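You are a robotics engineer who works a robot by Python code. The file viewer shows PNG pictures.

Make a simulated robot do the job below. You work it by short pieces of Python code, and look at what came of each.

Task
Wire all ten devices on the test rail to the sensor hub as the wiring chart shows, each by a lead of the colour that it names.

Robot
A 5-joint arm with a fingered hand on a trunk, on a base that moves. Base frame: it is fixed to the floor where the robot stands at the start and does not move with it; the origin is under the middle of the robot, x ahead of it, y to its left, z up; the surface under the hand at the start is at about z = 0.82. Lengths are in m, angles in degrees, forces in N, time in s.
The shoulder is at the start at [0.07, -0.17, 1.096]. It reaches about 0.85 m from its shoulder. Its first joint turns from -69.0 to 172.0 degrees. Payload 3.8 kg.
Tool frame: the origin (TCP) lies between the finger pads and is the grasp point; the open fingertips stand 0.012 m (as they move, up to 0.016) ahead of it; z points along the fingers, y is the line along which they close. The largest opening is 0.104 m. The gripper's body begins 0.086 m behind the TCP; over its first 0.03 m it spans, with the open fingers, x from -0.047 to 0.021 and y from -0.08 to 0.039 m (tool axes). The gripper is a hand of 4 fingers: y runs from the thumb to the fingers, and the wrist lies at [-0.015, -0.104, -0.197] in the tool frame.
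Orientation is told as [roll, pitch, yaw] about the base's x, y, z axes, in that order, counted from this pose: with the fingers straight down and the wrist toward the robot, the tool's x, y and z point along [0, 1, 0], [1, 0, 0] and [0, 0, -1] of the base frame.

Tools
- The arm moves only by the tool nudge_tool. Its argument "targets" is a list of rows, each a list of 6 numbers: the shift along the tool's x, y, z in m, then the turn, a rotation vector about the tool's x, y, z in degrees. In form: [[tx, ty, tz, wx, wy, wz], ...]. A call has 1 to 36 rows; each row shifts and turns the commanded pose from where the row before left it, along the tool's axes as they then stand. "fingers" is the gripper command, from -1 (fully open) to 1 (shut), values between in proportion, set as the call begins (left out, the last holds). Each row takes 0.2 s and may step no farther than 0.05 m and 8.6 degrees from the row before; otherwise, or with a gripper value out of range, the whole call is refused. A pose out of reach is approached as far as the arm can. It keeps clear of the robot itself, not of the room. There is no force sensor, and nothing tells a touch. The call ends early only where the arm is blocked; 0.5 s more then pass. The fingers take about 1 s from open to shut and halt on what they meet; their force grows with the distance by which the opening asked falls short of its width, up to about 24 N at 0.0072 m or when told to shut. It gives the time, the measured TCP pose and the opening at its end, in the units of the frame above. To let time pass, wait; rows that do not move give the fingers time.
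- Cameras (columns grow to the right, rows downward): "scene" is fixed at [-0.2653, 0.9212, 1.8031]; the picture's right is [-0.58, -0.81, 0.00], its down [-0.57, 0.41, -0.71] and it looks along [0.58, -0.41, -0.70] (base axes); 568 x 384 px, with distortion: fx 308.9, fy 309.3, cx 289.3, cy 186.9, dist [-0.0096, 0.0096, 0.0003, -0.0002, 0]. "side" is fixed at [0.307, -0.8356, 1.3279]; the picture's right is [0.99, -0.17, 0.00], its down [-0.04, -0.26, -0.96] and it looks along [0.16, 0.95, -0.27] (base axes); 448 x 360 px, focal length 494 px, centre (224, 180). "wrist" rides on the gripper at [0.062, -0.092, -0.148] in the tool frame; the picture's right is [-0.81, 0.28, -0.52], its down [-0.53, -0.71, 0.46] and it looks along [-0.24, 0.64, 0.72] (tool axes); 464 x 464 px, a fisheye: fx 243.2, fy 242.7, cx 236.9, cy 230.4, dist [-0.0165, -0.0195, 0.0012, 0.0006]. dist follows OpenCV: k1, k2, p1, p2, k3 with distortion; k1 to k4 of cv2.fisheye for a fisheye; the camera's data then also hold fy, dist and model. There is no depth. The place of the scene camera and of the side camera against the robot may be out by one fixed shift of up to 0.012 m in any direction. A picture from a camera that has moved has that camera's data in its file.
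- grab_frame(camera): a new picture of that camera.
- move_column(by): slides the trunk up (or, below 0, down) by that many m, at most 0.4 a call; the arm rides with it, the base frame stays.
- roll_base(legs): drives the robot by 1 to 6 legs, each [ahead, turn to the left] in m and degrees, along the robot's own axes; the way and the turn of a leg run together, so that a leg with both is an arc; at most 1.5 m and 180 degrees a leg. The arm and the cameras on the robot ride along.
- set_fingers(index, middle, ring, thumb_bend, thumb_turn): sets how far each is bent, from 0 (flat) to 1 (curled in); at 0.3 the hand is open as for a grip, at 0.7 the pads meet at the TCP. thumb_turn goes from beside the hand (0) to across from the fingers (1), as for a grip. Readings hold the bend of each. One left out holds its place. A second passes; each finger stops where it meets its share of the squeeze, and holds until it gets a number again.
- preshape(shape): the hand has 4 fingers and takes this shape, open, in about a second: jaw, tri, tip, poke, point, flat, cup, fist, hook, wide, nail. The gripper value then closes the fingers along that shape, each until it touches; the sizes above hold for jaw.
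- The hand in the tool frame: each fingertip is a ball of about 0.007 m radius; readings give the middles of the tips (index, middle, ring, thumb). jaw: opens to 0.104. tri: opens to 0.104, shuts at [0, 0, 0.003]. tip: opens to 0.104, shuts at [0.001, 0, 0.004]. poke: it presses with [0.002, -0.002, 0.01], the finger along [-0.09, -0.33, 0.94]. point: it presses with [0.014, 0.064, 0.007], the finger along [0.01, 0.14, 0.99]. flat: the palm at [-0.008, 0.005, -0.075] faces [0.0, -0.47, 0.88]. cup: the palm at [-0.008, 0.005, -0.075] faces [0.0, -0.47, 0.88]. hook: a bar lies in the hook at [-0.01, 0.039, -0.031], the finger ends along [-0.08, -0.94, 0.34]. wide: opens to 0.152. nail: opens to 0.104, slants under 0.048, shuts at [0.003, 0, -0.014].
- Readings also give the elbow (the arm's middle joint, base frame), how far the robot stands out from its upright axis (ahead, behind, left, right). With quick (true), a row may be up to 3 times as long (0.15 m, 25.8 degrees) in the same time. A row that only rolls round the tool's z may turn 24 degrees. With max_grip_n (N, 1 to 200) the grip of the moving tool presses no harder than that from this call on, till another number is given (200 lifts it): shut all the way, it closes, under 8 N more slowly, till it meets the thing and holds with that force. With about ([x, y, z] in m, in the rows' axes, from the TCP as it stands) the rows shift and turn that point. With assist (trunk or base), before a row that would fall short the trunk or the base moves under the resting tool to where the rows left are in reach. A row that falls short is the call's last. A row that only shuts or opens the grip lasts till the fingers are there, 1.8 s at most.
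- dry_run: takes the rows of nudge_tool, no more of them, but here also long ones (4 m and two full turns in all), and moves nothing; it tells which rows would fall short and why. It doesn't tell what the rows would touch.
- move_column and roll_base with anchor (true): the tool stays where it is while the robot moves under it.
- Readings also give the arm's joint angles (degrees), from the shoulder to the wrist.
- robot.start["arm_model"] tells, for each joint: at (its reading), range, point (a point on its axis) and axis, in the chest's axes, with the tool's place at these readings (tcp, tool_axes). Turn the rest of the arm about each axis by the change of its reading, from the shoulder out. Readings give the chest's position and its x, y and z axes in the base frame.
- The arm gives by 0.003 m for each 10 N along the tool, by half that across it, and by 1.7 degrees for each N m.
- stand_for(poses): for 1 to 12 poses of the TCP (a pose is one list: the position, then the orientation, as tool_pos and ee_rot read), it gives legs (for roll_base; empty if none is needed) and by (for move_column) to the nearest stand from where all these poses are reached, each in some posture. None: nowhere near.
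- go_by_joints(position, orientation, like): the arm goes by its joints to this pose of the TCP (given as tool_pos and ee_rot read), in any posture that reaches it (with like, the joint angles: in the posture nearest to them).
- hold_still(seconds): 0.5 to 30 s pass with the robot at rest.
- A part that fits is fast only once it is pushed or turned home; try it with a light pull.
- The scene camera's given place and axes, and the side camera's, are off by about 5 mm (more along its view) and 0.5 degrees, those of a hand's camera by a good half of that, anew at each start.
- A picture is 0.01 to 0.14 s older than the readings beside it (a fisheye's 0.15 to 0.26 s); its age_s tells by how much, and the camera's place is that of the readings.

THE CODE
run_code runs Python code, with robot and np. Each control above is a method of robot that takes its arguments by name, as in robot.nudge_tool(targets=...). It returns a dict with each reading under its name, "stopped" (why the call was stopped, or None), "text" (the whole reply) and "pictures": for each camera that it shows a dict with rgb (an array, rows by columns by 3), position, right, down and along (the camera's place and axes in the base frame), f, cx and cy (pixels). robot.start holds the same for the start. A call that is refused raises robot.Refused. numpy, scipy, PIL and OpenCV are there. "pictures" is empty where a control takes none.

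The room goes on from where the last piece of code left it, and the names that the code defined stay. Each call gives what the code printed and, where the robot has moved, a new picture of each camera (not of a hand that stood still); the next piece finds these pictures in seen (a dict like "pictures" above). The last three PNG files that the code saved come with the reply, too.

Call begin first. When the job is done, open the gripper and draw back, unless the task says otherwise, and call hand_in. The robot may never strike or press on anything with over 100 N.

Request:
begin()

```text
The code runs in /workdir/runs/start0.
time: 0.0
tool_pos: [0.6318, -0.2298, 1.3183]
ee_rot: [0.0, -0.1, -0.1]
opening: 0.1034
shape: jaw
bend: [0.3, 0.3, 0.3, 0.3, 0.97]
fingertips: [[0.0055, 0.0573, 0.0027], [-0.0109, 0.0594, 0.0044], [-0.0282, 0.0591, -0.0002], [-0.0002, -0.0586, 0.002]]
joint angles: [127.1, 7.0, 0.0, 12.1, 0.0, -102.2, -7.0]
elbow: [0.3248, -0.2117, 1.3231]
trunk travel left (down, up): [-0.548, 0.392]
robot x, y, heading: [-0.0015, 0.0006, -0.4]
stands out: [0.708, 0.272, 0.309, 0.309]
chest position: [0.0009, -0.0, 1.0952]
chest axes: [[1.0, 0.0, -0.0001], [0.0, 1.0, 0.0001], [0.0001, -0.0001, 1.0]]
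at 0 s; pictures: scene, wrist, side
```

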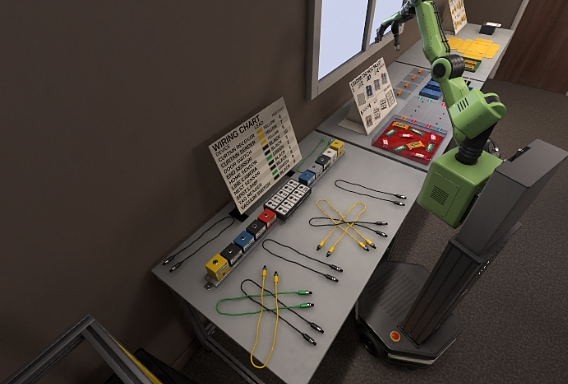

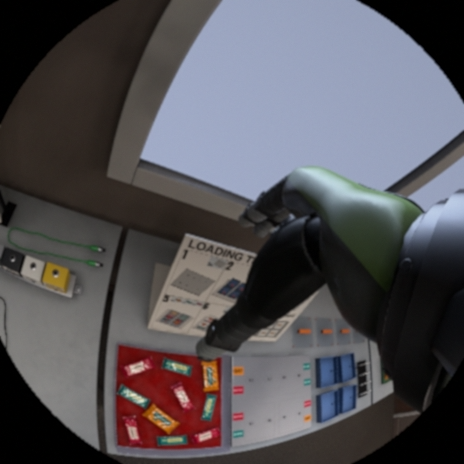

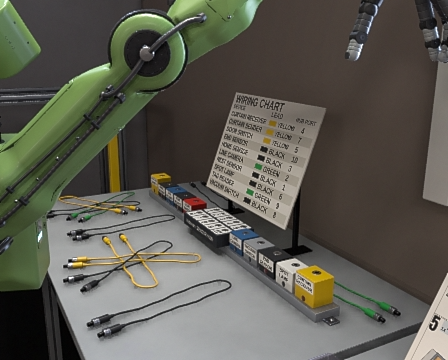

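```python
import cv2, numpy as np, json
from PIL import Image
print(robot.start.keys())
for k,v in robot.start.items():
    if k!='pictures': print(k, v)
for n,p in robot.start['pictures'].items():
    print(n, {k:v for k,v in p.items() if k!='rgb'})
def save(img,name,crop=None,s=1):
    if crop is not None:
        x0,y0,x1,y1=crop; img=img[y0:y1,x0:x1]
    img=cv2.resize(np.ascontiguousarray(img),None,fx=s,fy=s,interpolation=cv2.INTER_CUBIC)
    Image.fromarray(img).save(name)
P=robot.start['pictures']
save(P['scene']['rgb'],'a.png',(140,90,430,384),4)
save(P['side']['rgb'],'b.png',(30,80,448,360),3)
save(P['side']['rgb'],'c.png',(190,80,340,240),7)
```

```text
dict_keys(['stopped', 'text', 'time', 'tool_pos', 'ee_rot', 'opening', 'shape', 'bend', 'fingertips', 'joint angles', 'elbow', 'trunk travel left (down, up)', 'robot x, y, heading', 'stands out', 'chest position', 'chest axes', 'pictures', 'arm_model'])
stopped None
text time: 0.0
tool_pos: [0.6318, -0.2298, 1.3183]
ee_rot: [0.0, -0.1, -0.1]
opening: 0.1034
shape: jaw
bend: [0.3, 0.3, 0.3, 0.3, 0.97]
fingertips: [[0.0055, 0.0573, 0.0027], [-0.0109, 0.0594, 0.0044], [-0.0282, 0.0591, -0.0002], [-0.0002, -0.0586, 0.002]]
joint angles: [127.1, 7.0, 0.0, 12.1, 0.0, -102.2, -7.0]
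elbow: [0.3248, -0.2117, 1.3231]
trunk travel left (down, up): [-0.548, 0.392]
robot x, y, heading: [-0.0015, 0.0006, -0.4]
stands out: [0.708, 0.272, 0.309, 0.309]
chest position: [0.0009, -0.0, 1.0952]
chest axes: [[1.0, 0.0, -0.0001], [0.0, 1.0, 0.0001], [0.0001, -0.0001, 1.0]]
time 0.0
tool_pos [0.6318, -0.2298, 1.3183]
ee_rot [0.0, -0.1, -0.1]
opening 0.1034
shape jaw
bend [0.3, 0.3, 0.3, 0.3, 0.97]
fingertips [[0.0055, 0.0573, 0.0027], [-0.0109, 0.0594, 0.0044], [-0.0282, 0.0591, -0.0002], [-0.0002, -0.0586, 0.002]]
joint angles [127.1, 7.0, 0.0, 12.1, 0.0, -102.2, -7.0]
elbow [0.3248, -0.2117, 1.3231]
trunk travel left (down, up) [-0.548, 0.392]
robot x, y, heading [-0.0015, 0.0006, -0.4]
stands out [0.708, 0.272, 0.309, 0.309]
chest position [0.0009, -0.0, 1.0952]
chest axes [[1.0, 0.0, -0.0001], [0.0, 1.0, 0.0001], [0.0001, -0.0001, 1.0]]
arm_model {'at': [127.08, 7.01, 0.0, 12.09, 0.0, -102.17, -7.01], 'range': [[-66.0, 170.0], [-23.0, 147.0], [0.0, 0.0], [2.0, 144.0], [0.0, 0.0], [-115.0, 115.0], [-172.0, 172.0]], 'point': [[0.0699, -0.1003, 0.0001], [0.0699, -0.1694, 0.0001], [0.1506, -0.1818, 0.0611], [0.3209, -0.2108, 0.2269], [0.4021, -0.2224, 0.2758], [0.527, -0.2454, 0.4208], [0.5601, -0.2454, 0.3769]], 'axis': [[0.0, -1.0, 0.0001], [0.603, -0.0001, -0.7978], [0.0, 0.0, 0.0], [-0.0974, -0.9925, -0.0734], [0.0, 0.0, 0.0], [-0.0974, -0.9925, -0.0734], [0.6019, 0.0, -0.7986]], 'slides': [False, False, False, False, False, False, False], 'tcp': [0.6314, -0.2304, 0.2236], 'tool_axes': [[-0.0001, 1.0, 0.0], [1.0, 0.0001, 0.0001], [0.0001, 0.0, -1.0]]}
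scene {'position': array([-0.2653,  0.9212,  1.8031]), 'right': array([-0.5803, -0.8144,  0.    ]), 'down': array([-0.5699,  0.406 , -0.7144]), 'along': array([ 0.5818, -0.4145, -0.6997]), 'f': 308.9, 'cx': 289.3, 'cy': 186.9, 'fy': 309.3, 'dist': array([-0.0096,  0.0096,  0.0003, -0.0002,  0.    ]), 'model': 'radial', 'age_s': 0.052}
wrist {'position': array([ 0.5391, -0.169 ,  1.4664]), 'right': array([ 0.2747, -0.8104,  0.5175]), 'down': array([-0.7132, -0.5327, -0.4556]), 'along': array([ 0.645 , -0.2439, -0.7243]), 'f': 243.2, 'cx': 236.9, 'cy': 230.4, 'fy': 242.7, 'dist': array([-0.0165, -0.0195,  0.0012,  0.0006]), 'model': 'fisheye', 'age_s': 0.165}
side {'position': array([ 0.307 , -0.8356,  1.3279]), 'right': array([ 0.9862, -0.1658,  0.    ]), 'down': array([-0.0443, -0.2637, -0.9636]), 'along': array([ 0.1598,  0.9502, -0.2674]), 'f': 494.5, 'cx': 224.0, 'cy': 180.0, 'age_s': 0.054}
at 0 s; pictures: a.png, b.png, c.png
```

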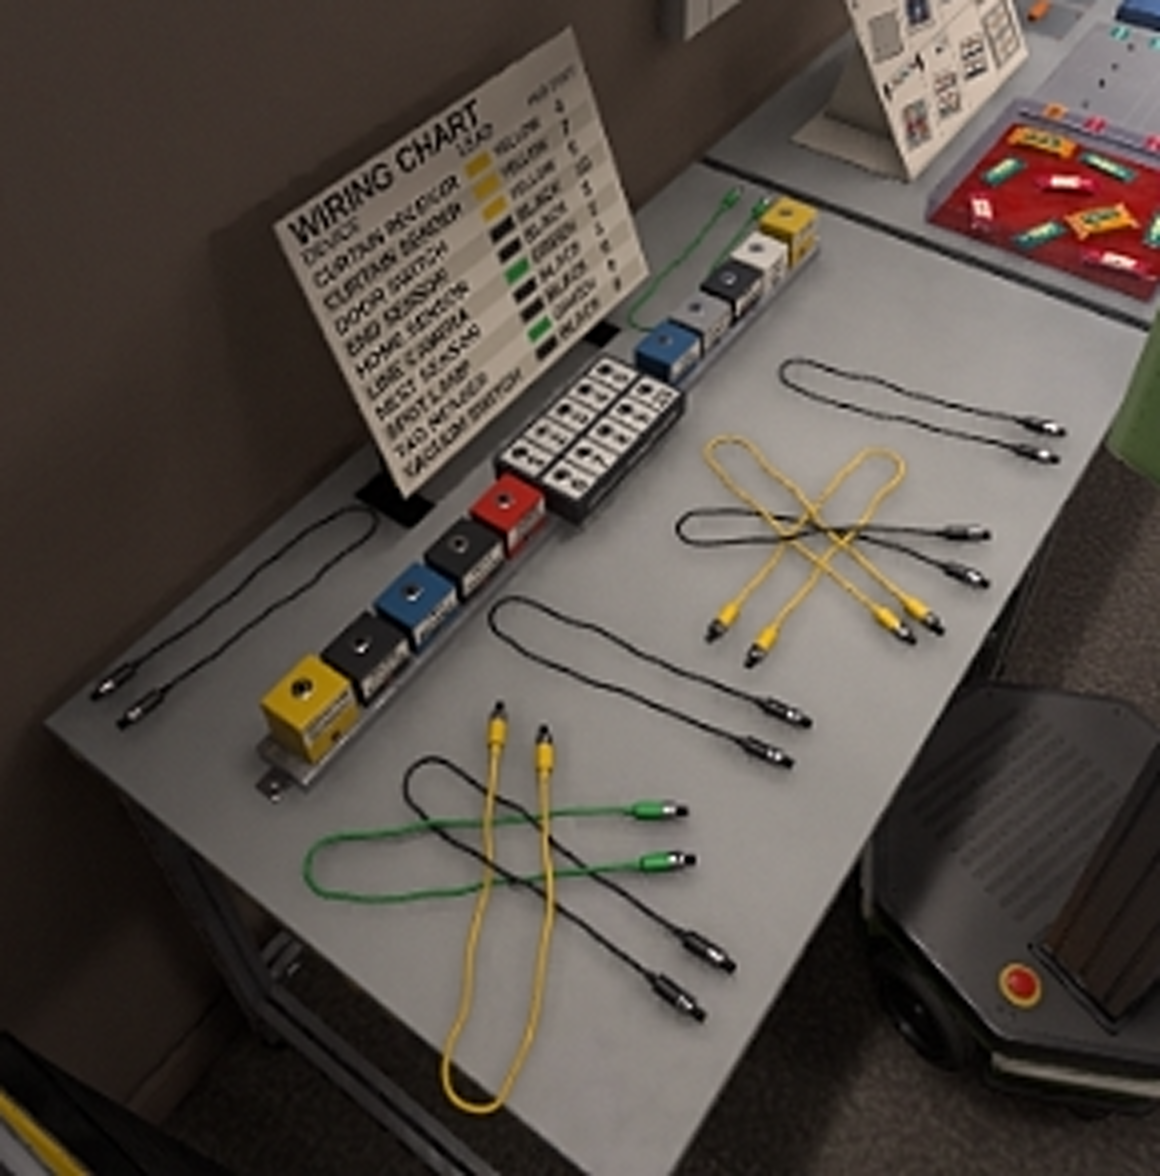

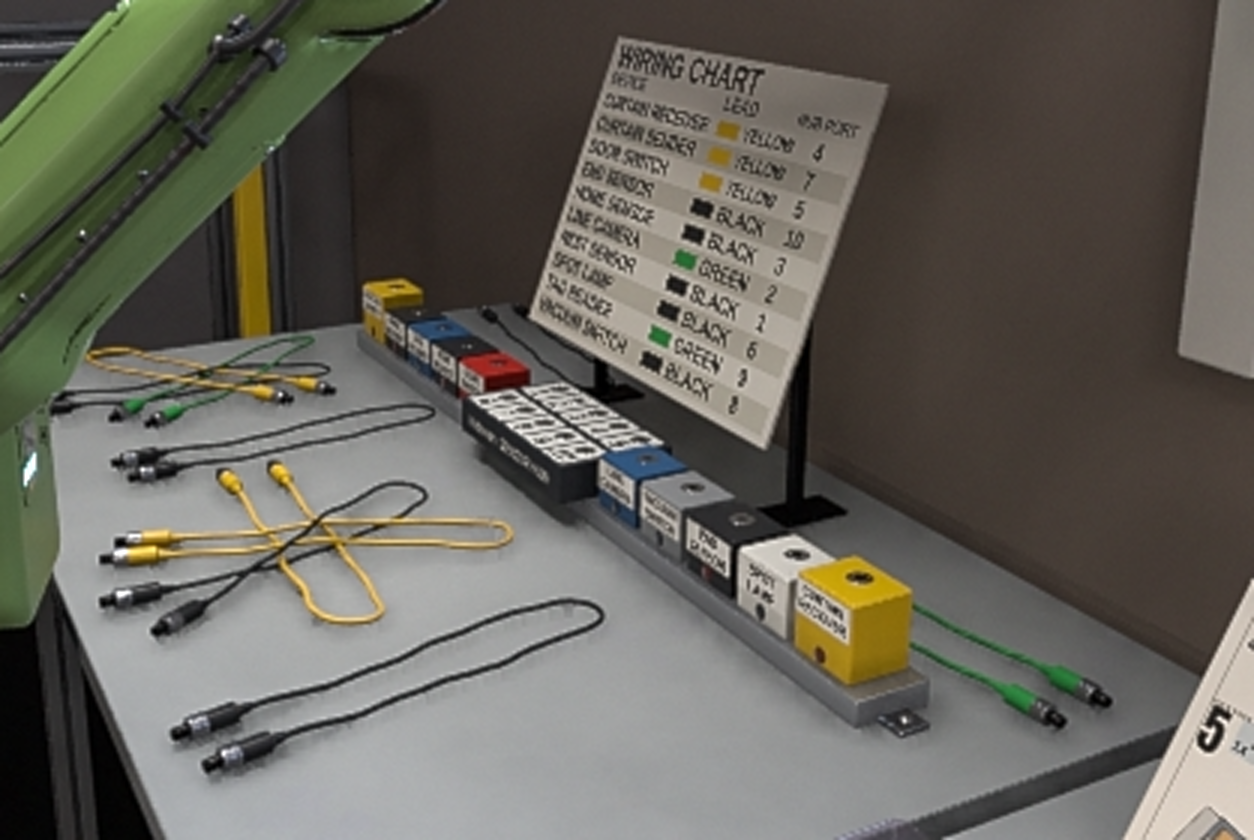

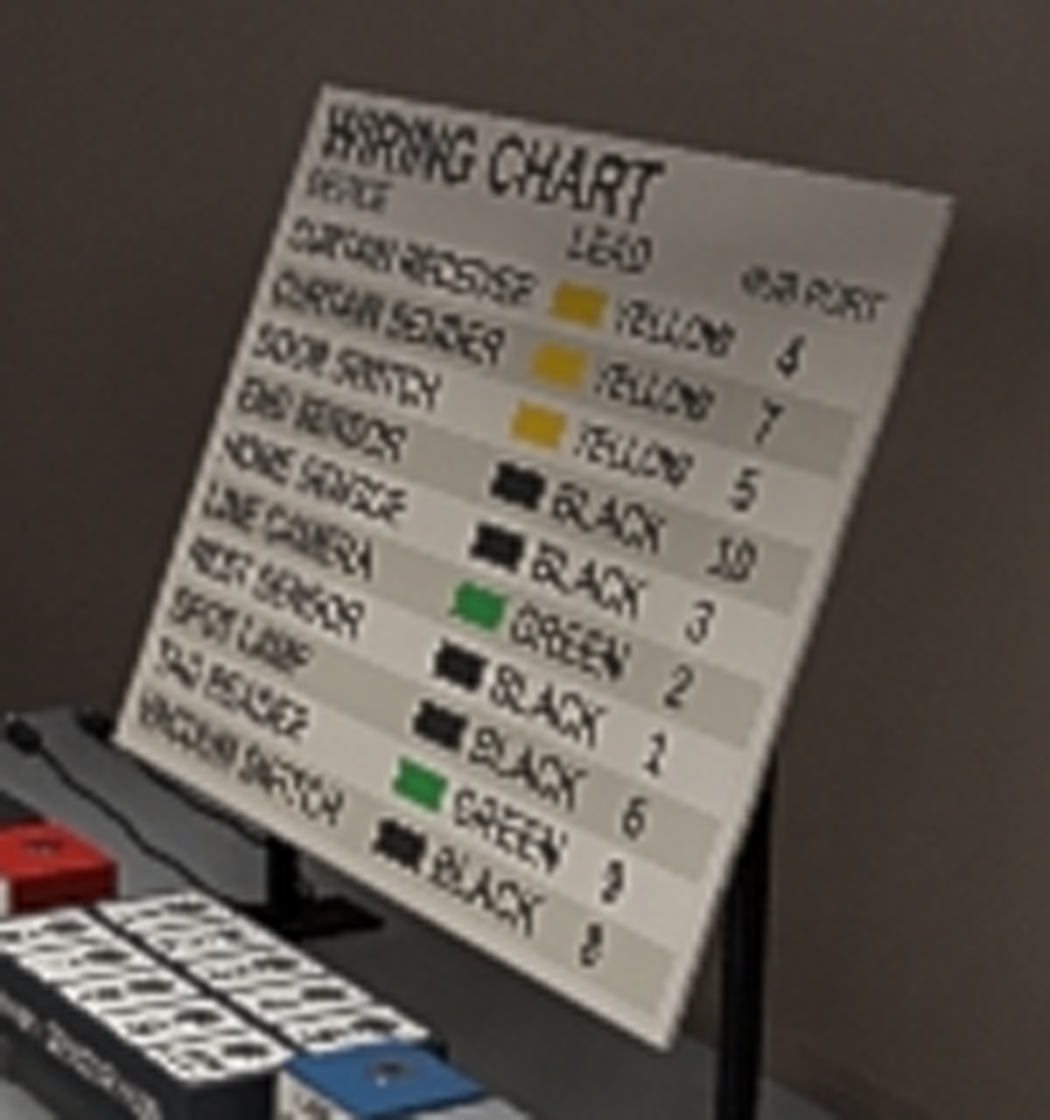

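```python
import time
from scipy.spatial.transform import Rotation as Rot
from scipy.optimize import least_squares
np.set_printoptions(precision=4,suppress=True,linewidth=160)
def Kof(c): return np.array([[c['f'],0,c['cx']],[0,c.get('fy',c['f']),c['cy']],[0,0,1.]])
def Rof(c):
    M=np.array([c['right'],c['down'],c['along']]).T
    u,s,vt=np.linalg.svd(M); return u@vt
def ray(c,uv):
    uv=np.array(uv,float).reshape(-1,2)
    K=Kof(c)
    if c.get('model')=='fisheye':
        x=(uv[:,0]-K[0,2])/K[0,0]; y=(uv[:,1]-K[1,2])/K[1,1]; rd=np.hypot(x,y)+1e-12; th=rd.copy(); k=c['dist']
        for i in range(20): th=rd/(1+k[0]*th**2+k[1]*th**4+k[2]*th**6+k[3]*th**8)
        d=np.c_[np.sin(th)*x/rd,np.sin(th)*y/rd,np.cos(th)]
    else:
        n=cv2.undistortPoints(uv.reshape(-1,1,2),K,np.array(c.get('dist',np.zeros(5)),float)).reshape(-1,2)
        d=np.c_[n,np.ones(len(n))]; d/=np.linalg.norm(d,axis=1)[:,None]
    return (d@Rof(c).T).squeeze()
def proj(c,X):
    X=np.array(X,float).reshape(-1,3); p=(X-c['position'])@Rof(c); K=Kof(c)
    if c.get('model')=='fisheye':
        r=np.hypot(p[:,0],p[:,1])+1e-12; th=np.arctan2(r,p[:,2]); k=c['dist']
        td=th*(1+k[0]*th**2+k[1]*th**4+k[2]*th**6+k[3]*th**8)
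        return np.c_[K[0,0]*td*p[:,0]/r+K[0,2],K[1,1]*td*p[:,1]/r+K[1,2]].squeeze()
    return cv2.projectPoints(p,np.zeros(3),np.zeros(3),K,np.array(c.get('dist',np.zeros(5)),float))[0].reshape(-1,2).squeeze()
def onz(c,uv,z):
    d=ray(c,uv); t=(z-c['position'][2])/d[...,2]; return c['position']+d*np.array(t)[...,None]
def tri(obs):
    A=np.zeros((3,3)); b=np.zeros(3)
    for c,uv in obs:
        d=ray(c,uv); M=np.eye(3)-np.outer(d,d); A+=M; b+=M@c['position']
    X=np.linalg.solve(A,b); return X,[float(np.linalg.norm(proj(c,X)-uv)) for c,uv in obs]
sc=P['scene']; sd=P['side']
A=lambda u,v:((u+.5)/4-.5+140,(v+.5)/4-.5+90)
B=lambda u,v:((u+.5)/3-.5+30,(v+.5)/3-.5+80)
for n,a,b in [('yelR',(789,213),(860,577)),('white',(759,247),(796,554)),('end',(731,278),(741,519)),('vac',(699,309),(692,487)),('cam',(666,342),(645,460)),('red',(505,499),(495,362)),('yelL',(302,688),(393,285)),
  ('chTL',(274,222),(618,38)),('chTR',(571,27),(888,85)),('chBR',(650,275),(765,449)),('chBL',(405,497),(529,316)),
  ('blk tip',(1064,432),(174,735)),('blk tip2',(1058,461),(205,767)),('grn',(738,192),(1108,703)),('tblcorner',(45,720),(515,303))]:
    print(n,tri([(sc,A(*a)),(sd,B(*b))]))
def ortho(c,z,x0,x1,y0,y1,res=0.001):
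    xs=np.arange(x1,x0,-res); ys=np.arange(y1,y0,-res)
    X,Y=np.meshgrid(xs,ys,indexing='ij'); uv=proj(c,np.c_[X.ravel(),Y.ravel(),np.full(X.size,z)]).reshape(len(xs),len(ys),2).astype(np.float32)
    return cv2.remap(c['rgb'],uv[...,0],uv[...,1],cv2.INTER_CUBIC)
def grid(im,x0,x1,y0,y1,res,step=0.1):
    im=im.copy()
    for x in np.arange(np.ceil(x0/step)*step,x1,step):
        r=int(round((x1-x)/res)); cv2.line(im,(0,r),(12,r),(0,255,255),1); cv2.putText(im,'%.2f'%x,(14,r+4),0,0.4,(0,255,255),1)
        for y in np.arange(np.ceil(y0/step)*step,y1,step):
            cv2.drawMarker(im,(int(round((y1-y)/res)),r),(0,255,255),0,5,1)
    for y in np.arange(np.ceil(y0/step)*step,y1,step):
        cc=int(round((y1-y)/res)); cv2.putText(im,'%.2f'%y,(cc-15,12),0,0.4,(0,255,255),1)
    return im
save(grid(ortho(sc,0.825,0.1,1.0,-0.4,1.2),0.1,1.0,-0.4,1.2,0.001),'a.png')
```

```text
yelR (array([0.6234, 0.003 , 0.8907]), [1.971371833641482, 5.018527257486111])
white (array([0.602 , 0.0686, 0.8792]), [1.7706763036632194, 4.150491573236284])
end (array([0.5793, 0.1329, 0.878 ]), [2.1422003377655896, 4.631913726531937])
vac (array([0.5582, 0.1988, 0.8774]), [2.2508586618322886, 4.49233112500277])
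cam (array([0.5354, 0.2641, 0.8762]), [2.1424296109721888, 3.9558483556425683])
red (array([0.4432, 0.5362, 0.8785]), [2.3796160620374502, 3.2158075058366062])
yelL (array([0.3557, 0.7955, 0.892 ]), [2.884946770248173, 2.9065572698590922])
chTL (array([0.5889, 0.6536, 1.1772]), [2.2013266646529845, 2.4317738944739973])
chTR (array([0.7239, 0.2542, 1.1759]), [2.024315391029026, 3.6140261750300455])
chBR (array([0.6226, 0.2209, 0.8957]), [2.2131850049595183, 4.355782524778308])
chBL (array([0.4878, 0.6213, 0.898 ]), [2.613882184343439, 3.2734944611244225])
blk tip (array([ 0.1937, -0.0199,  0.8394]), [0.565952506426094, 1.3771995001010782])
blk tip2 (array([ 0.1973, -0.0115,  0.8063]), [3.497469733375177, 8.431653178581183])
grn (array([ 0.7753, -0.0502,  0.814 ]), [1.9611518238001806, 5.549774084492365])
tblcorner (array([0.5171, 0.989 , 0.8092]), [2.878320566005493, 2.7170944766641094])
at 0 s; pictures: a.png
```

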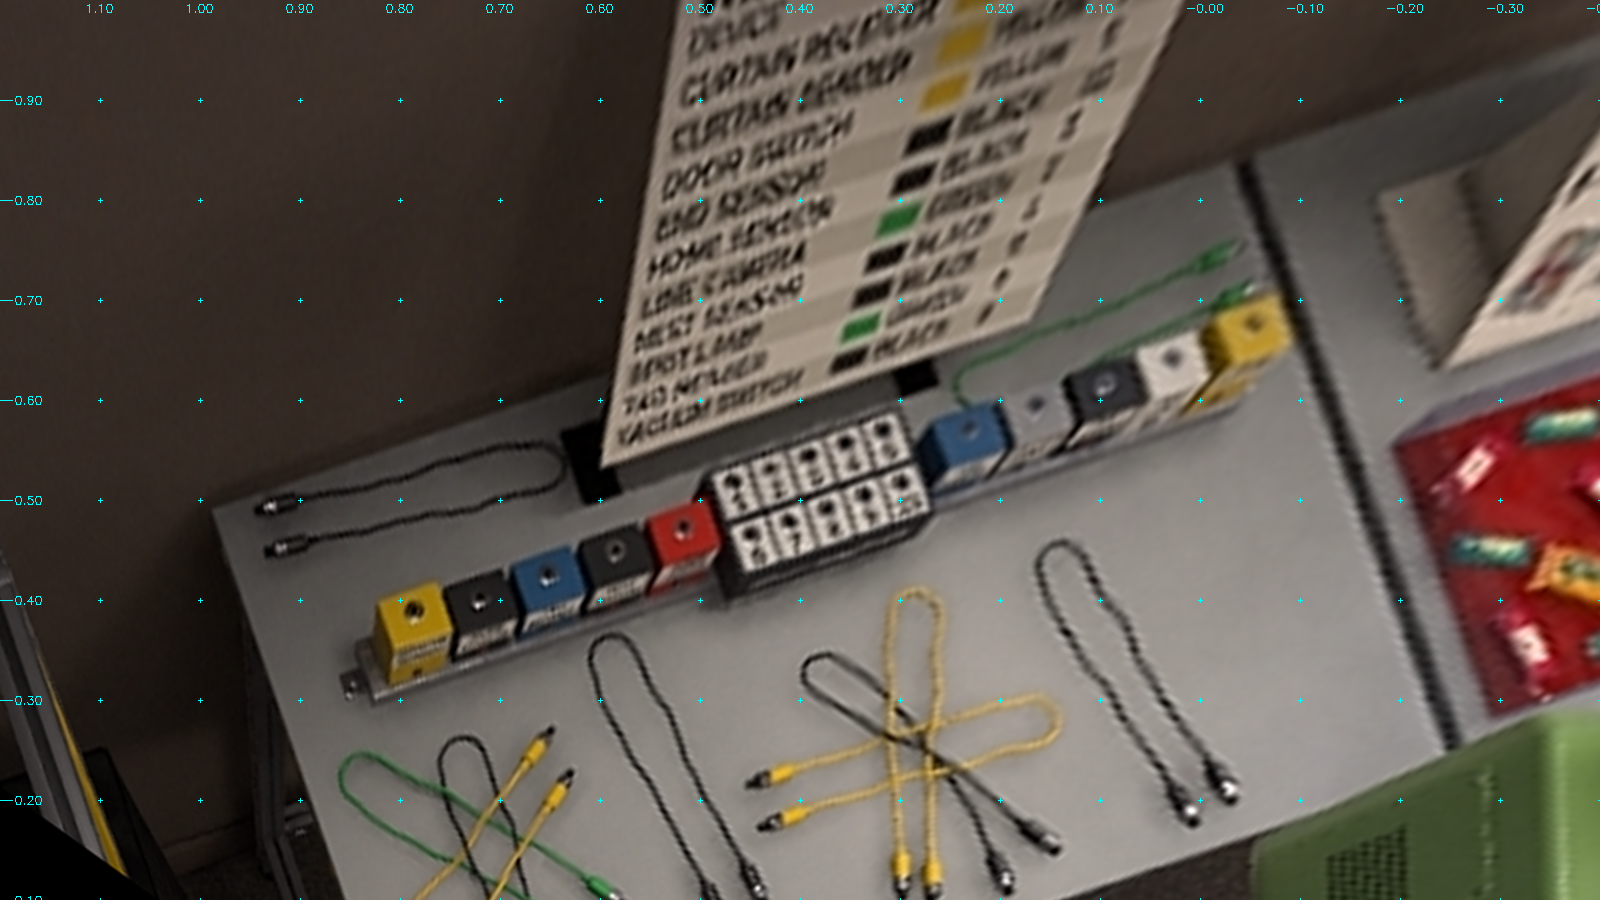

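```python
AM=robot.start['arm_model']; JI=[0,1,3,5,6]
Q0=np.array(AM['at'])[JI]; JP=np.array(AM['point'])[JI]; JA=np.array(AM['axis'])[JI]; JA/=np.linalg.norm(JA,axis=1)[:,None]
QL=np.array(AM['range'])[JI]
def orth(M):
    u,s,vt=np.linalg.svd(M); return u@vt
def mkT(R,p):
    T=np.eye(4); T[:3,:3]=R; T[:3,3]=p; return T
T0=mkT(orth(np.array(AM['tool_axes']).T),AM['tcp'])
RD=np.array([[0,1,0],[1,0,0],[0,0,-1.]]).T
def rod(a,t):
    c,s=np.cos(t),np.sin(t); x,y,z=a; C=1-c
    return np.array([[c+x*x*C,x*y*C-z*s,x*z*C+y*s],[y*x*C+z*s,c+y*y*C,y*z*C-x*s],[z*x*C-y*s,z*y*C+x*s,c+z*z*C]])
def Rz(d): return rod((0,0,1),np.radians(d))
def fk_all(q,C=np.eye(4)):
    T=C.copy(); out=[]
    for i in range(5):
        R=rod(JA[i],np.radians(q[i]-Q0[i])); T=T@mkT(R,JP[i]-R@JP[i]); out.append(T)
    return T@T0,out
def fk(q,C=np.eye(4)): return fk_all(q,C)[0]
def poseT(r): return mkT(Rot.from_euler('xyz',r['ee_rot'],degrees=True).as_matrix()@RD,r['tool_pos'])
def chestT(r): return mkT(orth(np.array(r['chest axes']).T),r['chest position'])
def qof(r): return np.array(r['joint angles'])[JI]
print(poseT(robot.start)); print(fk(qof(robot.start),chestT(robot.start)))
print(fk(np.zeros(5)))
Tz,L=fk_all(np.zeros(5))
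for i in range(5): print(L[i][:3,:3]@JA[i],(L[i]@np.r_[JP[i],1])[:3])
TH=18.66; RT=Rz(TH)
def W(p): return np.array(p,float)@RT.T   # table->base
def U(p): return np.array(p,float)@RT     # base->table
def orthoT(c,z,x0,x1,y0,y1,res=0.001,step=0.1,g=True):
    xs=x1-res*np.arange(int(round((x1-x0)/res))); ys=y1-res*np.arange(int(round((y1-y0)/res)))
    X,Y=np.meshgrid(xs,ys,indexing='ij'); uv=proj(c,W(np.c_[X.ravel(),Y.ravel(),np.full(X.size,z)])).reshape(len(xs),len(ys),2).astype(np.float32)
    im=cv2.remap(c['rgb'],uv[...,0],uv[...,1],cv2.INTER_CUBIC)
    return grid(im,x0,x1,y0,y1,res,step) if g else im
save(orthoT(sc,0.825,0.0,0.9,-0.5,0.95),'a.png')
save(sc['rgb'],'b.png',(330,0,568,384),3)
save(sd['rgb'],'c.png',None,3)
```

```text
[[ 0.0017  1.      0.0017  0.6318]
 [ 1.     -0.0017 -0.     -0.2298]
 [-0.      0.0017 -1.      1.3183]
 [ 0.      0.      0.      1.    ]]
[[-0.0001  1.      0.      0.6322]
 [ 1.      0.0001  0.0001 -0.2303]
 [ 0.0001  0.     -1.      1.3189]
 [ 0.      0.      0.      1.    ]]
[[-0.0001  0.7987 -0.6017  0.0346]
 [ 1.      0.0001 -0.0001 -0.1545]
 [-0.     -0.6017 -0.7987 -0.8433]
 [ 0.      0.      0.      1.    ]]
[-0.     -1.      0.0001] [ 0.0699 -0.1003  0.0001]
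[-1.     -0.     -0.0001] [ 0.0699 -0.1694  0.0001]
[ 0.0001 -1.      0.0001] [ 0.0995 -0.1694 -0.3394]
[ 0.0001 -1.      0.0001] [ 0.0699 -0.1695 -0.623 ]
[ 0.0001 -0.0001 -1.    ] [ 0.0699 -0.1695 -0.6779]
at 0 s; pictures: a.png, b.png, c.png
```

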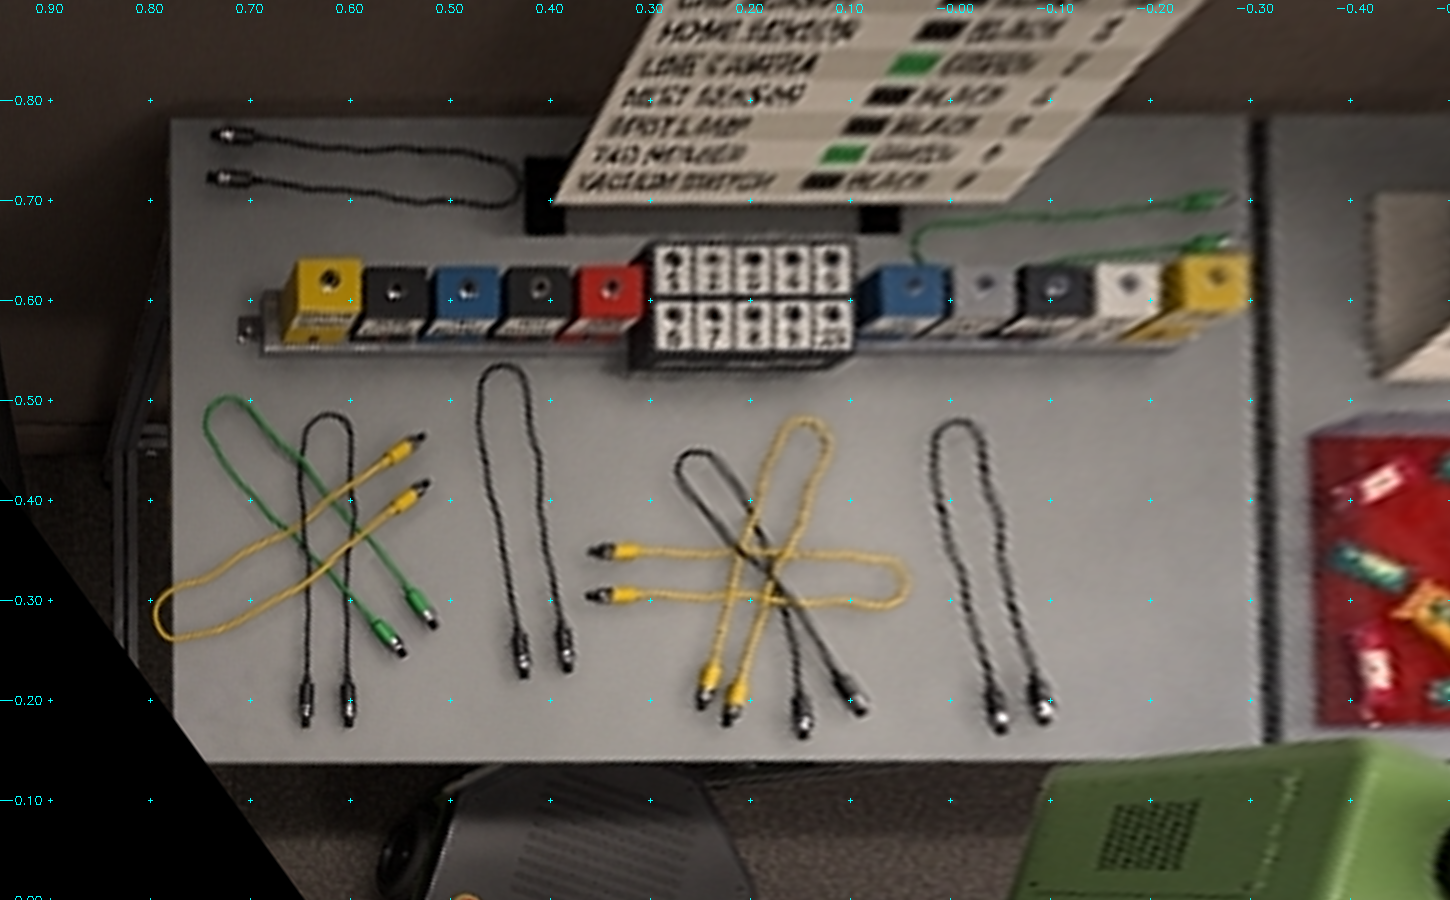

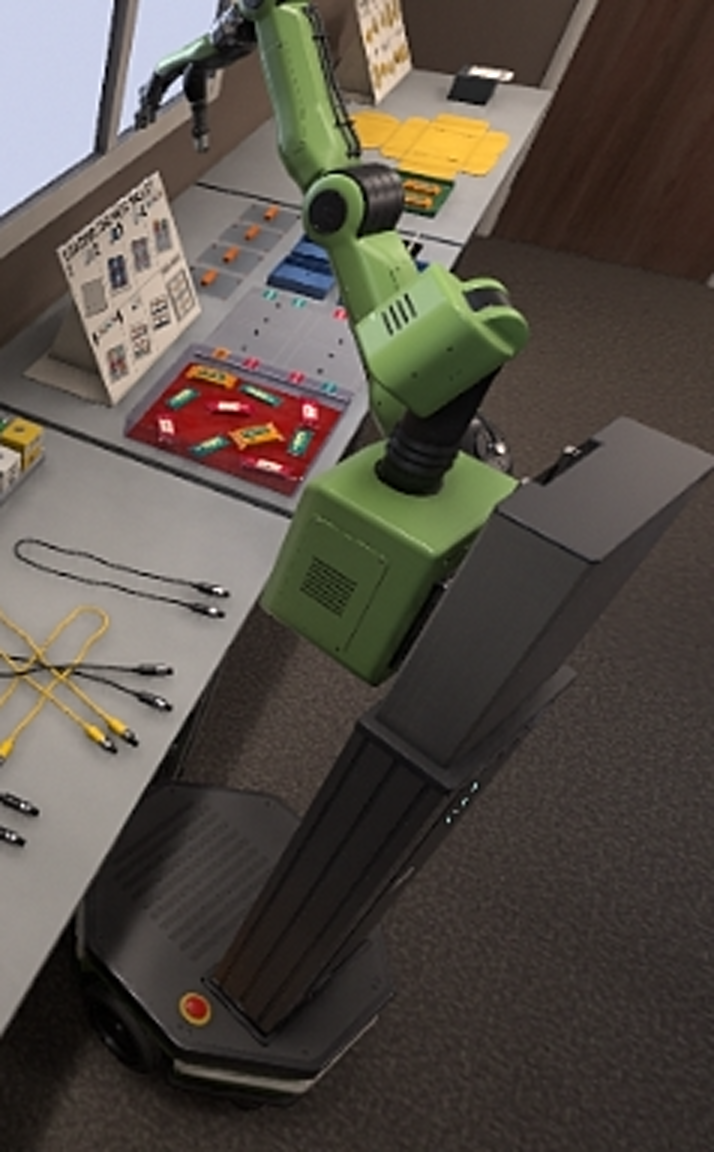

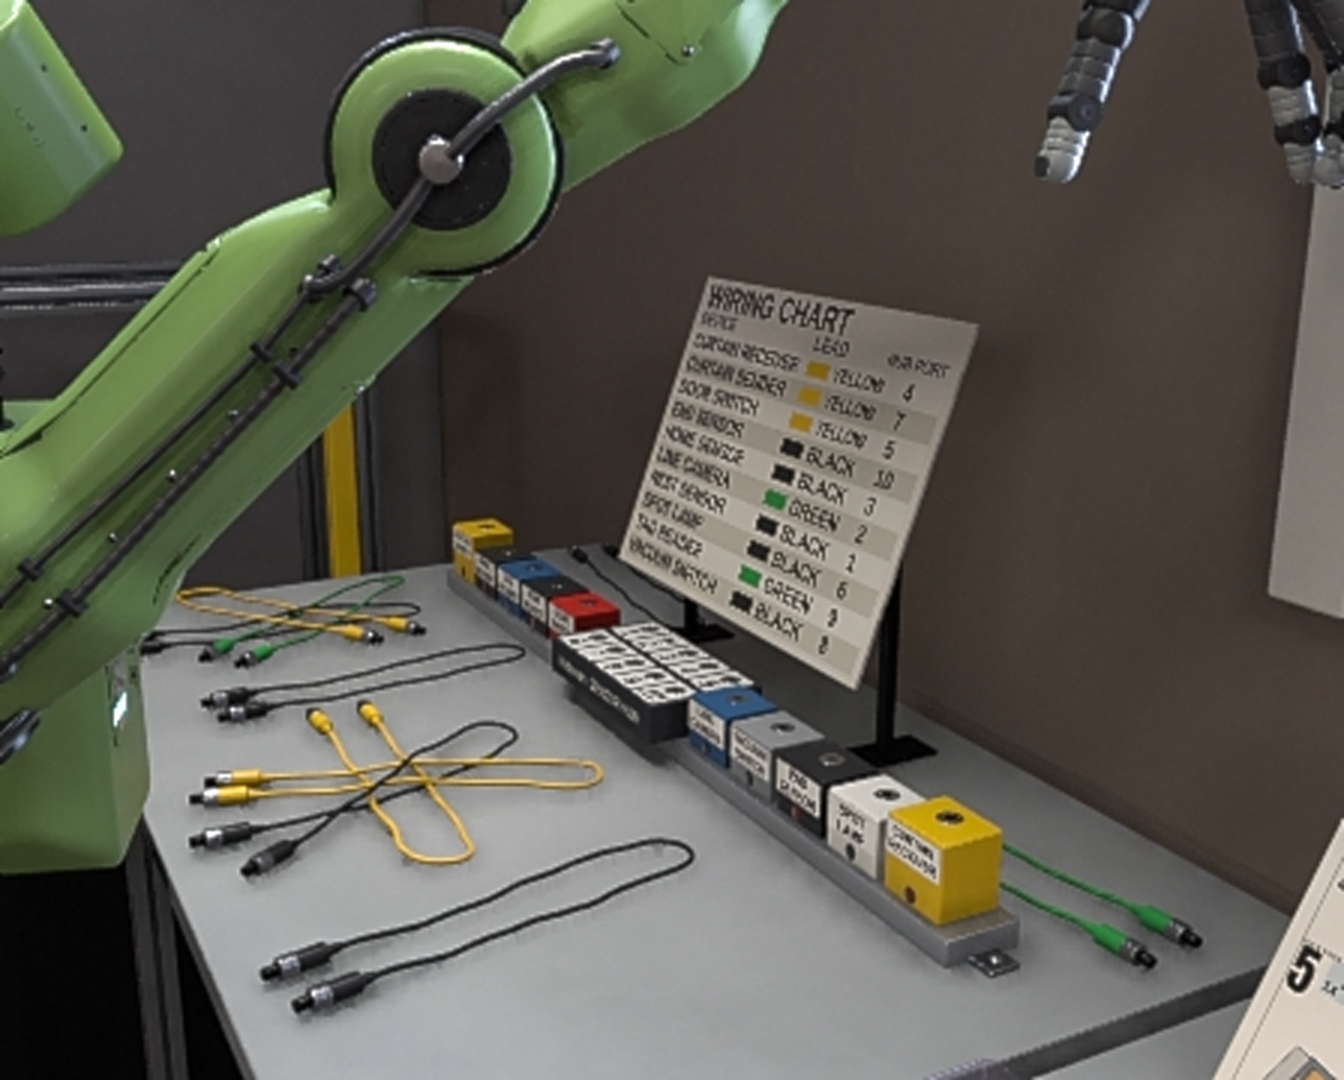

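```python
S={'r':robot.start}
def upd(r,show=True):
    S['r']=r
    if show: pr(r)
    return r
def pr(r=None):
    r=r or S['r']
    b=r['robot x, y, heading']; C=chestT(r)
    print('t',r['time'],'stop',r['stopped'],'tcpU',U(r['tool_pos']),'rot',r['ee_rot'],'open',r['opening'],'q',qof(r),'chestU',U(C[:3,3]),'hdU %.2f'%(np.degrees(np.arctan2(C[1,0],C[0,0]))-TH))
def rowof(Ta,Tb):
    D=np.linalg.inv(Ta)@Tb
    return list(D[:3,3])+list(np.degrees(Rot.from_matrix(D[:3,:3]).as_rotvec()))
def perr(Ta,Tb):
    return np.r_[(Tb[:3,3]-Ta[:3,3])*1000,np.degrees(Rot.from_matrix(Tb[:3,:3]@Ta[:3,:3].T).as_rotvec())]
def jpath(q0,q1,C,ds=0.04,da=7.5):
    n=1
    while True:
        Ts=[fk(q0+(q1-q0)*k/n,C) for k in range(n+1)]
        rows=np.array([rowof(Ts[i],Ts[i+1]) for i in range(n)])
        if np.linalg.norm(rows[:,:3],axis=1).max()<=ds and np.linalg.norm(rows[:,3:],axis=1).max()<=da: return Ts,rows
        n+=1
r=upd(robot.move_column(by=0.25))
print(r['text'])
C=chestT(r); q0=qof(r)
q1=np.array([60,30,60,-60,0.])
Ts,rows=jpath(q0,q1,C)
print(np.array([T[:3,3] for T in Ts]))
print(robot.dry_run(targets=rows.tolist())['text'])
```

```text
t 3.3 stop None tcpU [ 0.5247 -0.4208  1.5679] rot [0.0, -0.2, -0.1] open 0.1034 q [ 127.3    7.    11.6 -101.8   -7. ] chestU [-0.     -0.0007  1.344 ] hdU -18.66
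time: 3.3
tool_pos: [0.6318, -0.2308, 1.5679]
ee_rot: [0.0, -0.2, -0.1]
opening: 0.1034
shape: jaw
bend: [0.3, 0.3, 0.3, 0.3, 0.97]
fingertips: [[0.0055, 0.0573, 0.0027], [-0.0109, 0.0594, 0.0044], [-0.0282, 0.0591, -0.0002], [-0.0002, -0.0586, 0.002]]
joint angles: [127.3, 7.0, 0.0, 11.6, 0.0, -101.8, -7.0]
elbow: [0.3203, -0.2091, 1.5727]
trunk travel left (down, up): [-0.798, 0.142]
robot x, y, heading: [-0.0015, 0.0006, -0.4]
stands out: [0.708, 0.272, 0.309, 0.309]
chest position: [0.0002, -0.0007, 1.344]
chest axes: [[1.0, 0.0, -0.0001], [0.0, 1.0, 0.0001], [0.0001, -0.0001, 1.0]]
[[ 0.632  -0.231   1.5677]
 [ 0.6569 -0.2494  1.5446]
 [ 0.6792 -0.2688  1.5203]
 [ 0.699  -0.289   1.495 ]
 [ 0.7159 -0.3099  1.4691]
 [ 0.7301 -0.3312  1.4428]
 [ 0.7414 -0.3529  1.4164]
 [ 0.7499 -0.3746  1.3903]
 [ 0.7557 -0.3961  1.3647]
 [ 0.7588 -0.4172  1.34  ]
 [ 0.7595 -0.4377  1.3163]
 [ 0.7579 -0.4572  1.2939]
 [ 0.7544 -0.4755  1.273 ]
 [ 0.7491 -0.4924  1.2538]
 [ 0.7424 -0.5075  1.2362]
 [ 0.7345 -0.5207  1.2202]]
every row is in reach
fingertips at the last pose, as now bent (base frame): [[0.786, -0.534, 1.242], [0.78, -0.549, 1.246], [0.771, -0.562, 1.254], [0.684, -0.504, 1.194]]
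at 3 s; pictures: scene, wrist, side
```

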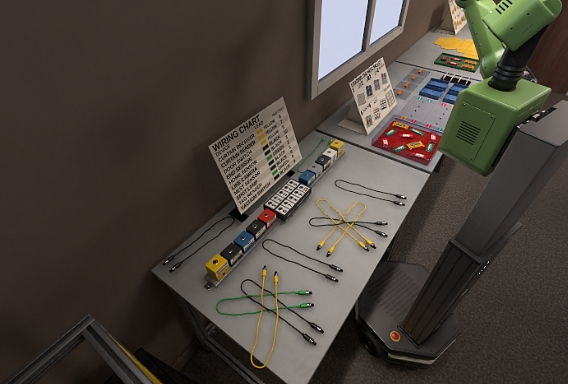

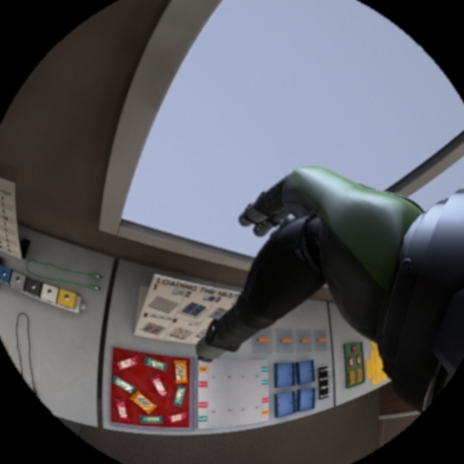

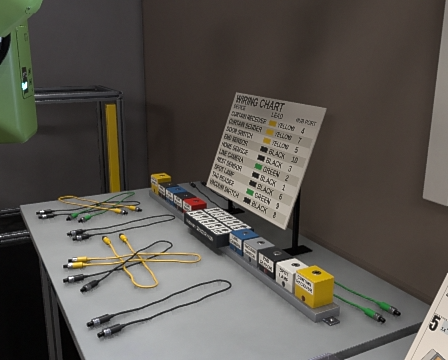

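```python
def ikls(resf,C,q0,lim=2.0):
    lo=QL[:,0]+lim; hi=QL[:,1]-lim
    s=least_squares(lambda q:resf(fk(q,C),q),np.clip(q0,lo+.01,hi-.01),bounds=(lo,hi),xtol=1e-9,ftol=1e-10)
    return s.x,s.cost
def rvec(R): return Rot.from_matrix(R).as_rotvec()
def ikpose(T,C,q0,wr=0.05):
    return ikls(lambda X,q:np.r_[(X[:3,3]-T[:3,3])*1000,rvec(X[:3,:3]@T[:3,:3].T)*wr*1000],C,q0)
for pit in (0,-30,-53):
  Tt=mkT(Rot.from_euler('xyz',[0,pit,0],degrees=True).as_matrix()@RD,[0.45,-0.42,1.18])
  q1,c=ikpose(Tt,C,np.array([40,30,80,-60,0.]))
  print(q1,c,perr(Tt,fk(q1,C)))
  if pit==-30: qq=q1
Ts,rows=jpath(q0,qq,C)
print(np.array([T[:3,3] for T in Ts]))
Tc=poseT(S['r'])
rows[0]=rowof(Ts[0],Ts[1])
r=upd(robot.nudge_tool(targets=rows.tolist()))
print(r['text'])
print(perr(Ts[-1],poseT(r)), perr(fk(qof(r),chestT(r)),poseT(r)))
```

```text
[  19.9585   43.8602  134.5724 -113.       10.4885] 678.0759999537853 [  3.5868   3.0621  -2.4739 -35.2257  -8.0513 -20.9255]
[-17.9743  89.3942 142.     -85.0988  82.3556] 460.47536117180204 [  5.1077   4.1972  -2.4921 -17.9691  -2.4905 -28.5427]
[-19.1858  91.4868 142.     -86.1217  91.1723] 595.4565691605197 [  6.1312   4.1864  -0.6004  -6.0107  17.8293 -33.7188]
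[[ 0.632  -0.231   1.5677]
 [ 0.6483 -0.2571  1.5449]
 [ 0.6617 -0.2842  1.5208]
 [ 0.6721 -0.312   1.4958]
 [ 0.6794 -0.3402  1.4702]
 [ 0.6835 -0.3687  1.4445]
 [ 0.6843 -0.3972  1.4191]
 [ 0.6821 -0.4254  1.3945]
 [ 0.6769 -0.4529  1.3712]
 [ 0.6689 -0.4796  1.3494]
 [ 0.6587 -0.5051  1.3297]
 [ 0.6464 -0.5291  1.3122]
 [ 0.6326 -0.5514  1.2971]
 [ 0.6176 -0.5717  1.2847]
 [ 0.6021 -0.5898  1.2748]
 [ 0.5864 -0.6055  1.2675]
 [ 0.5711 -0.6185  1.2626]
 [ 0.5566 -0.6288  1.2598]
 [ 0.5433 -0.6361  1.2589]
 [ 0.5313 -0.6404  1.2593]
 [ 0.5211 -0.6416  1.2606]
 [ 0.5126 -0.6397  1.2623]
 [ 0.5059 -0.6346  1.264 ]
 [ 0.5008 -0.6266  1.265 ]
 [ 0.4972 -0.6156  1.265 ]
 [ 0.4947 -0.6017  1.2635]
 [ 0.4929 -0.5852  1.2601]
 [ 0.4913 -0.5663  1.2545]
 [ 0.4894 -0.5451  1.2467]
 [ 0.4866 -0.522   1.2367]
 [ 0.4823 -0.4971  1.2244]
 [ 0.4759 -0.471   1.2102]
 [ 0.467  -0.4437  1.1944]
 [ 0.4551 -0.4158  1.1775]]
t 10.3 stop None tcpU [ 0.297  -0.5392  1.1799] rot [-20.6, -35.2, -17.5] open 0.1036 q [-17.1  88.1 142.3 -85.5  80.6] chestU [-0.0011 -0.0014  1.3458] hdU -18.66
time: 10.3
tool_pos: [0.4539, -0.4158, 1.1799]
ee_rot: [-20.6, -35.2, -17.5]
opening: 0.1036
shape: jaw
bend: [0.3, 0.3, 0.3, 0.3, 0.97]
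fingertips: [[0.0055, 0.0573, 0.0027], [-0.0109, 0.0594, 0.0044], [-0.0282, 0.0591, -0.0002], [-0.0002, -0.0586, 0.002]]
joint angles: [-17.1, 88.1, 0.0, 142.3, 0.0, -85.5, 80.6]
elbow: [0.0942, -0.507, 1.3272]
joints allow a turn about the tool's z of: [0.0, 0.0]
trunk travel left (down, up): [-0.798, 0.142]
robot x, y, heading: [-0.0015, 0.0006, -0.4]
stands out: [0.516, 0.272, 0.309, 0.578]
chest position: [-0.0006, -0.0017, 1.3458]
chest axes: [[1.0, 0.0, 0.0002], [0.0, 1.0, 0.0005], [-0.0002, -0.0005, 1.0]]
[-1.2077  0.0028  2.3921 -0.1187  0.0693  0.0761] [ 0.5781  0.224  -0.2469  0.0501 -0.0011  0.0994]
at 10 s; pictures: scene, wrist, side
```

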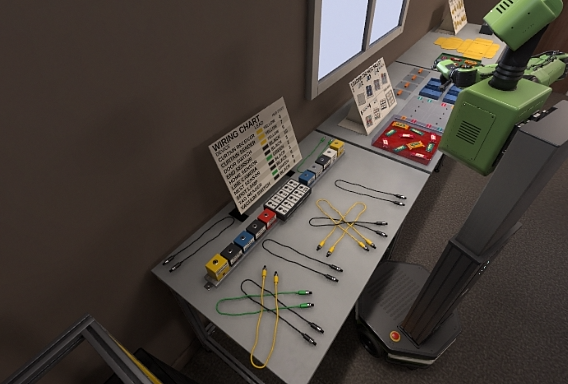

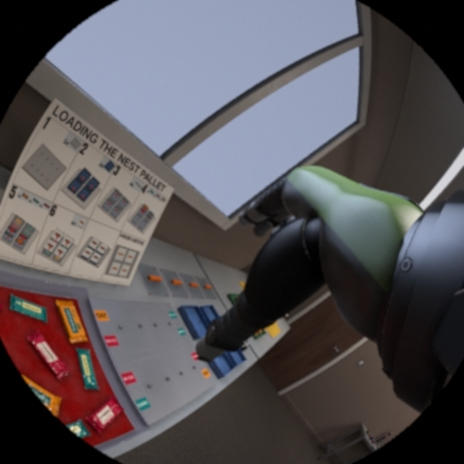

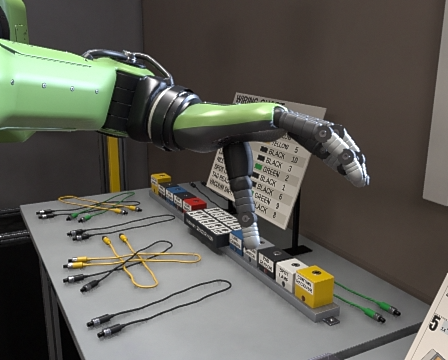

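```python
Z=[[0,0,0,0,0,0]]
def gf(cam): return robot.grab_frame(camera=cam)['pictures'][cam]
def tile(ims,n):
    h=max(i.shape[0] for i in ims); w=max(i.shape[1] for i in ims)
    rows_=(len(ims)+n-1)//n; out=np.zeros((h*rows_,w*n,3),np.uint8)
    for k,i in enumerate(ims): out[(k//n)*h:(k//n)*h+i.shape[0],(k%n)*w:(k%n)*w+i.shape[1]]=i
    return out
ims=[];imw=[]
for sh in ['jaw','tri','tip','nail']:
    r=robot.preshape(shape=sh)
    print(sh,r['opening'],r['bend'],r['fingertips'])
    for f in (0.4,0.72,1.0):
        r=robot.nudge_tool(targets=Z,fingers=f)
        print('  ',f,r['opening'],r['bend'],r['fingertips'],r['time'],list(r['pictures']))
        ims.append(gf('side')['rgb'][80:260,180:390]); imw.append(gf('wrist')['rgb'][150:370,150:400])
    r=robot.nudge_tool(targets=Z,fingers=-1)
upd(r)
save(tile(ims,3),'a.png',None,2); save(tile(imw,3),'b.png',None,2)
```

```text
jaw 0.1036 [0.3, 0.3, 0.3, 0.3, 0.97] [[0.0055, 0.0573, 0.0027], [-0.0109, 0.0594, 0.0044], [-0.0282, 0.0591, -0.0002], [-0.0002, -0.0586, 0.002]]
   0.4 0.0303 [0.59, 0.58, 0.58, 0.58, 1.0] [[0.0063, 0.0222, 0.0043], [-0.0112, 0.0222, 0.0038], [-0.0272, 0.0232, 0.0], [-0.0001, -0.0234, 0.003]] 13.0 []
   0.72 0.0159 [0.7, 0.67, 0.64, 0.65, 1.0] [[0.0061, 0.0104, 0.002], [-0.0109, 0.0123, 0.0029], [-0.027, 0.0154, 0.0], [0.0009, -0.0083, 0.0014]] 14.3 []
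   1.0 0.0 [0.7, 0.71, 0.71, 0.7, 1.0] [[0.0062, 0.0045, 0.0034], [-0.0106, 0.003, 0.0044], [-0.0274, 0.0035, -0.0008], [0.0001, -0.0029, 0.0025]] 15.4 []
tri 0.1025 [0.31, 0.3, 0.92, 0.3, 0.97] [[0.008, 0.0579, 0.0029], [-0.0087, 0.0592, 0.0046], [-0.0252, -0.0083, -0.0502], [-0.0007, -0.0586, 0.0022]]
   0.4 0.0301 [0.58, 0.59, 0.95, 0.58, 1.0] [[0.0075, 0.0218, 0.004], [-0.0088, 0.0217, 0.0036], [-0.0251, -0.0071, -0.0545], [-0.0001, -0.0228, 0.0035]] 19.5 []
   0.72 0.0153 [0.64, 0.65, 0.95, 0.64, 1.0] [[0.0084, 0.0134, 0.0037], [-0.0083, 0.0136, 0.0046], [-0.0251, -0.0071, -0.0545], [0.0002, -0.0156, 0.003]] 20.7 []
   1.0 0.0 [0.71, 0.71, 0.96, 0.7, 1.0] [[0.0091, 0.002, 0.0037], [-0.0088, 0.0024, 0.0034], [-0.0252, -0.0074, -0.0572], [0.0002, -0.0043, 0.0015]] 22.0 []
tip 0.1002 [0.32, 0.92, 0.95, 0.3, 0.97] [[0.0002, 0.0551, 0.0034], [-0.0097, -0.003, -0.0457], [-0.0249, -0.0071, -0.0559], [-0.0002, -0.0595, 0.0021]]
   0.4 0.0286 [0.66, 0.94, 0.96, 0.59, 1.0] [[0.0015, 0.0141, 0.0015], [-0.0096, -0.0045, -0.0483], [-0.0249, -0.0071, -0.0559], [0.0008, -0.0182, 0.0019]] 25.5 []
   0.72 0.0112 [0.64, 0.93, 0.95, 0.66, 1.0] [[0.0011, 0.0129, 0.0042], [-0.0091, -0.004, -0.0476], [-0.0252, -0.0069, -0.0549], [-0.0004, -0.0138, 0.0028]] 26.8 []
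   1.0 0.0 [0.7, 0.94, 0.96, 0.7, 1.0] [[0.0014, 0.003, 0.0041], [-0.0086, -0.0045, -0.0478], [-0.0257, -0.0071, -0.0561], [-0.0002, -0.006, 0.0031]] 27.9 []
nail 0.1001 [0.32, 0.93, 0.95, 0.33, 0.97] [[0.0004, 0.0552, 0.0029], [-0.0087, -0.0038, -0.0464], [-0.0246, -0.0074, -0.0548], [0.0, -0.0587, 0.002]]
   0.4 0.031 [0.7, 0.93, 0.95, 0.5, 1.0] [[0.0025, 0.0215, -0.0144], [-0.0087, -0.0038, -0.0464], [-0.0246, -0.0074, -0.0548], [0.0017, -0.0228, -0.0146]] 32.0 []
   0.72 0.0137 [0.73, 0.93, 0.95, 0.5, 1.0] [[0.0029, 0.0137, -0.0129], [-0.0087, -0.0038, -0.0464], [-0.0246, -0.0074, -0.0548], [0.0024, -0.0153, -0.0151]] 33.5 []
   1.0 0.0 [0.76, 0.93, 0.95, 0.5, 1.0] [[0.0043, 0.0045, -0.0138], [-0.0087, -0.0038, -0.0464], [-0.0249, -0.0065, -0.056], [0.0018, -0.0072, -0.0147]] 34.8 []
t 40.0 stop None tcpU [ 0.2974 -0.5391  1.1788] rot [-20.6, -35.1, -17.6] open 0.0964 q [-17.6  88.6 142.1 -85.3  81.3] chestU [-0.0007 -0.0012  1.3458] hdU -18.66
at 40 s; pictures: scene, wrist, side, a.png, b.png
```

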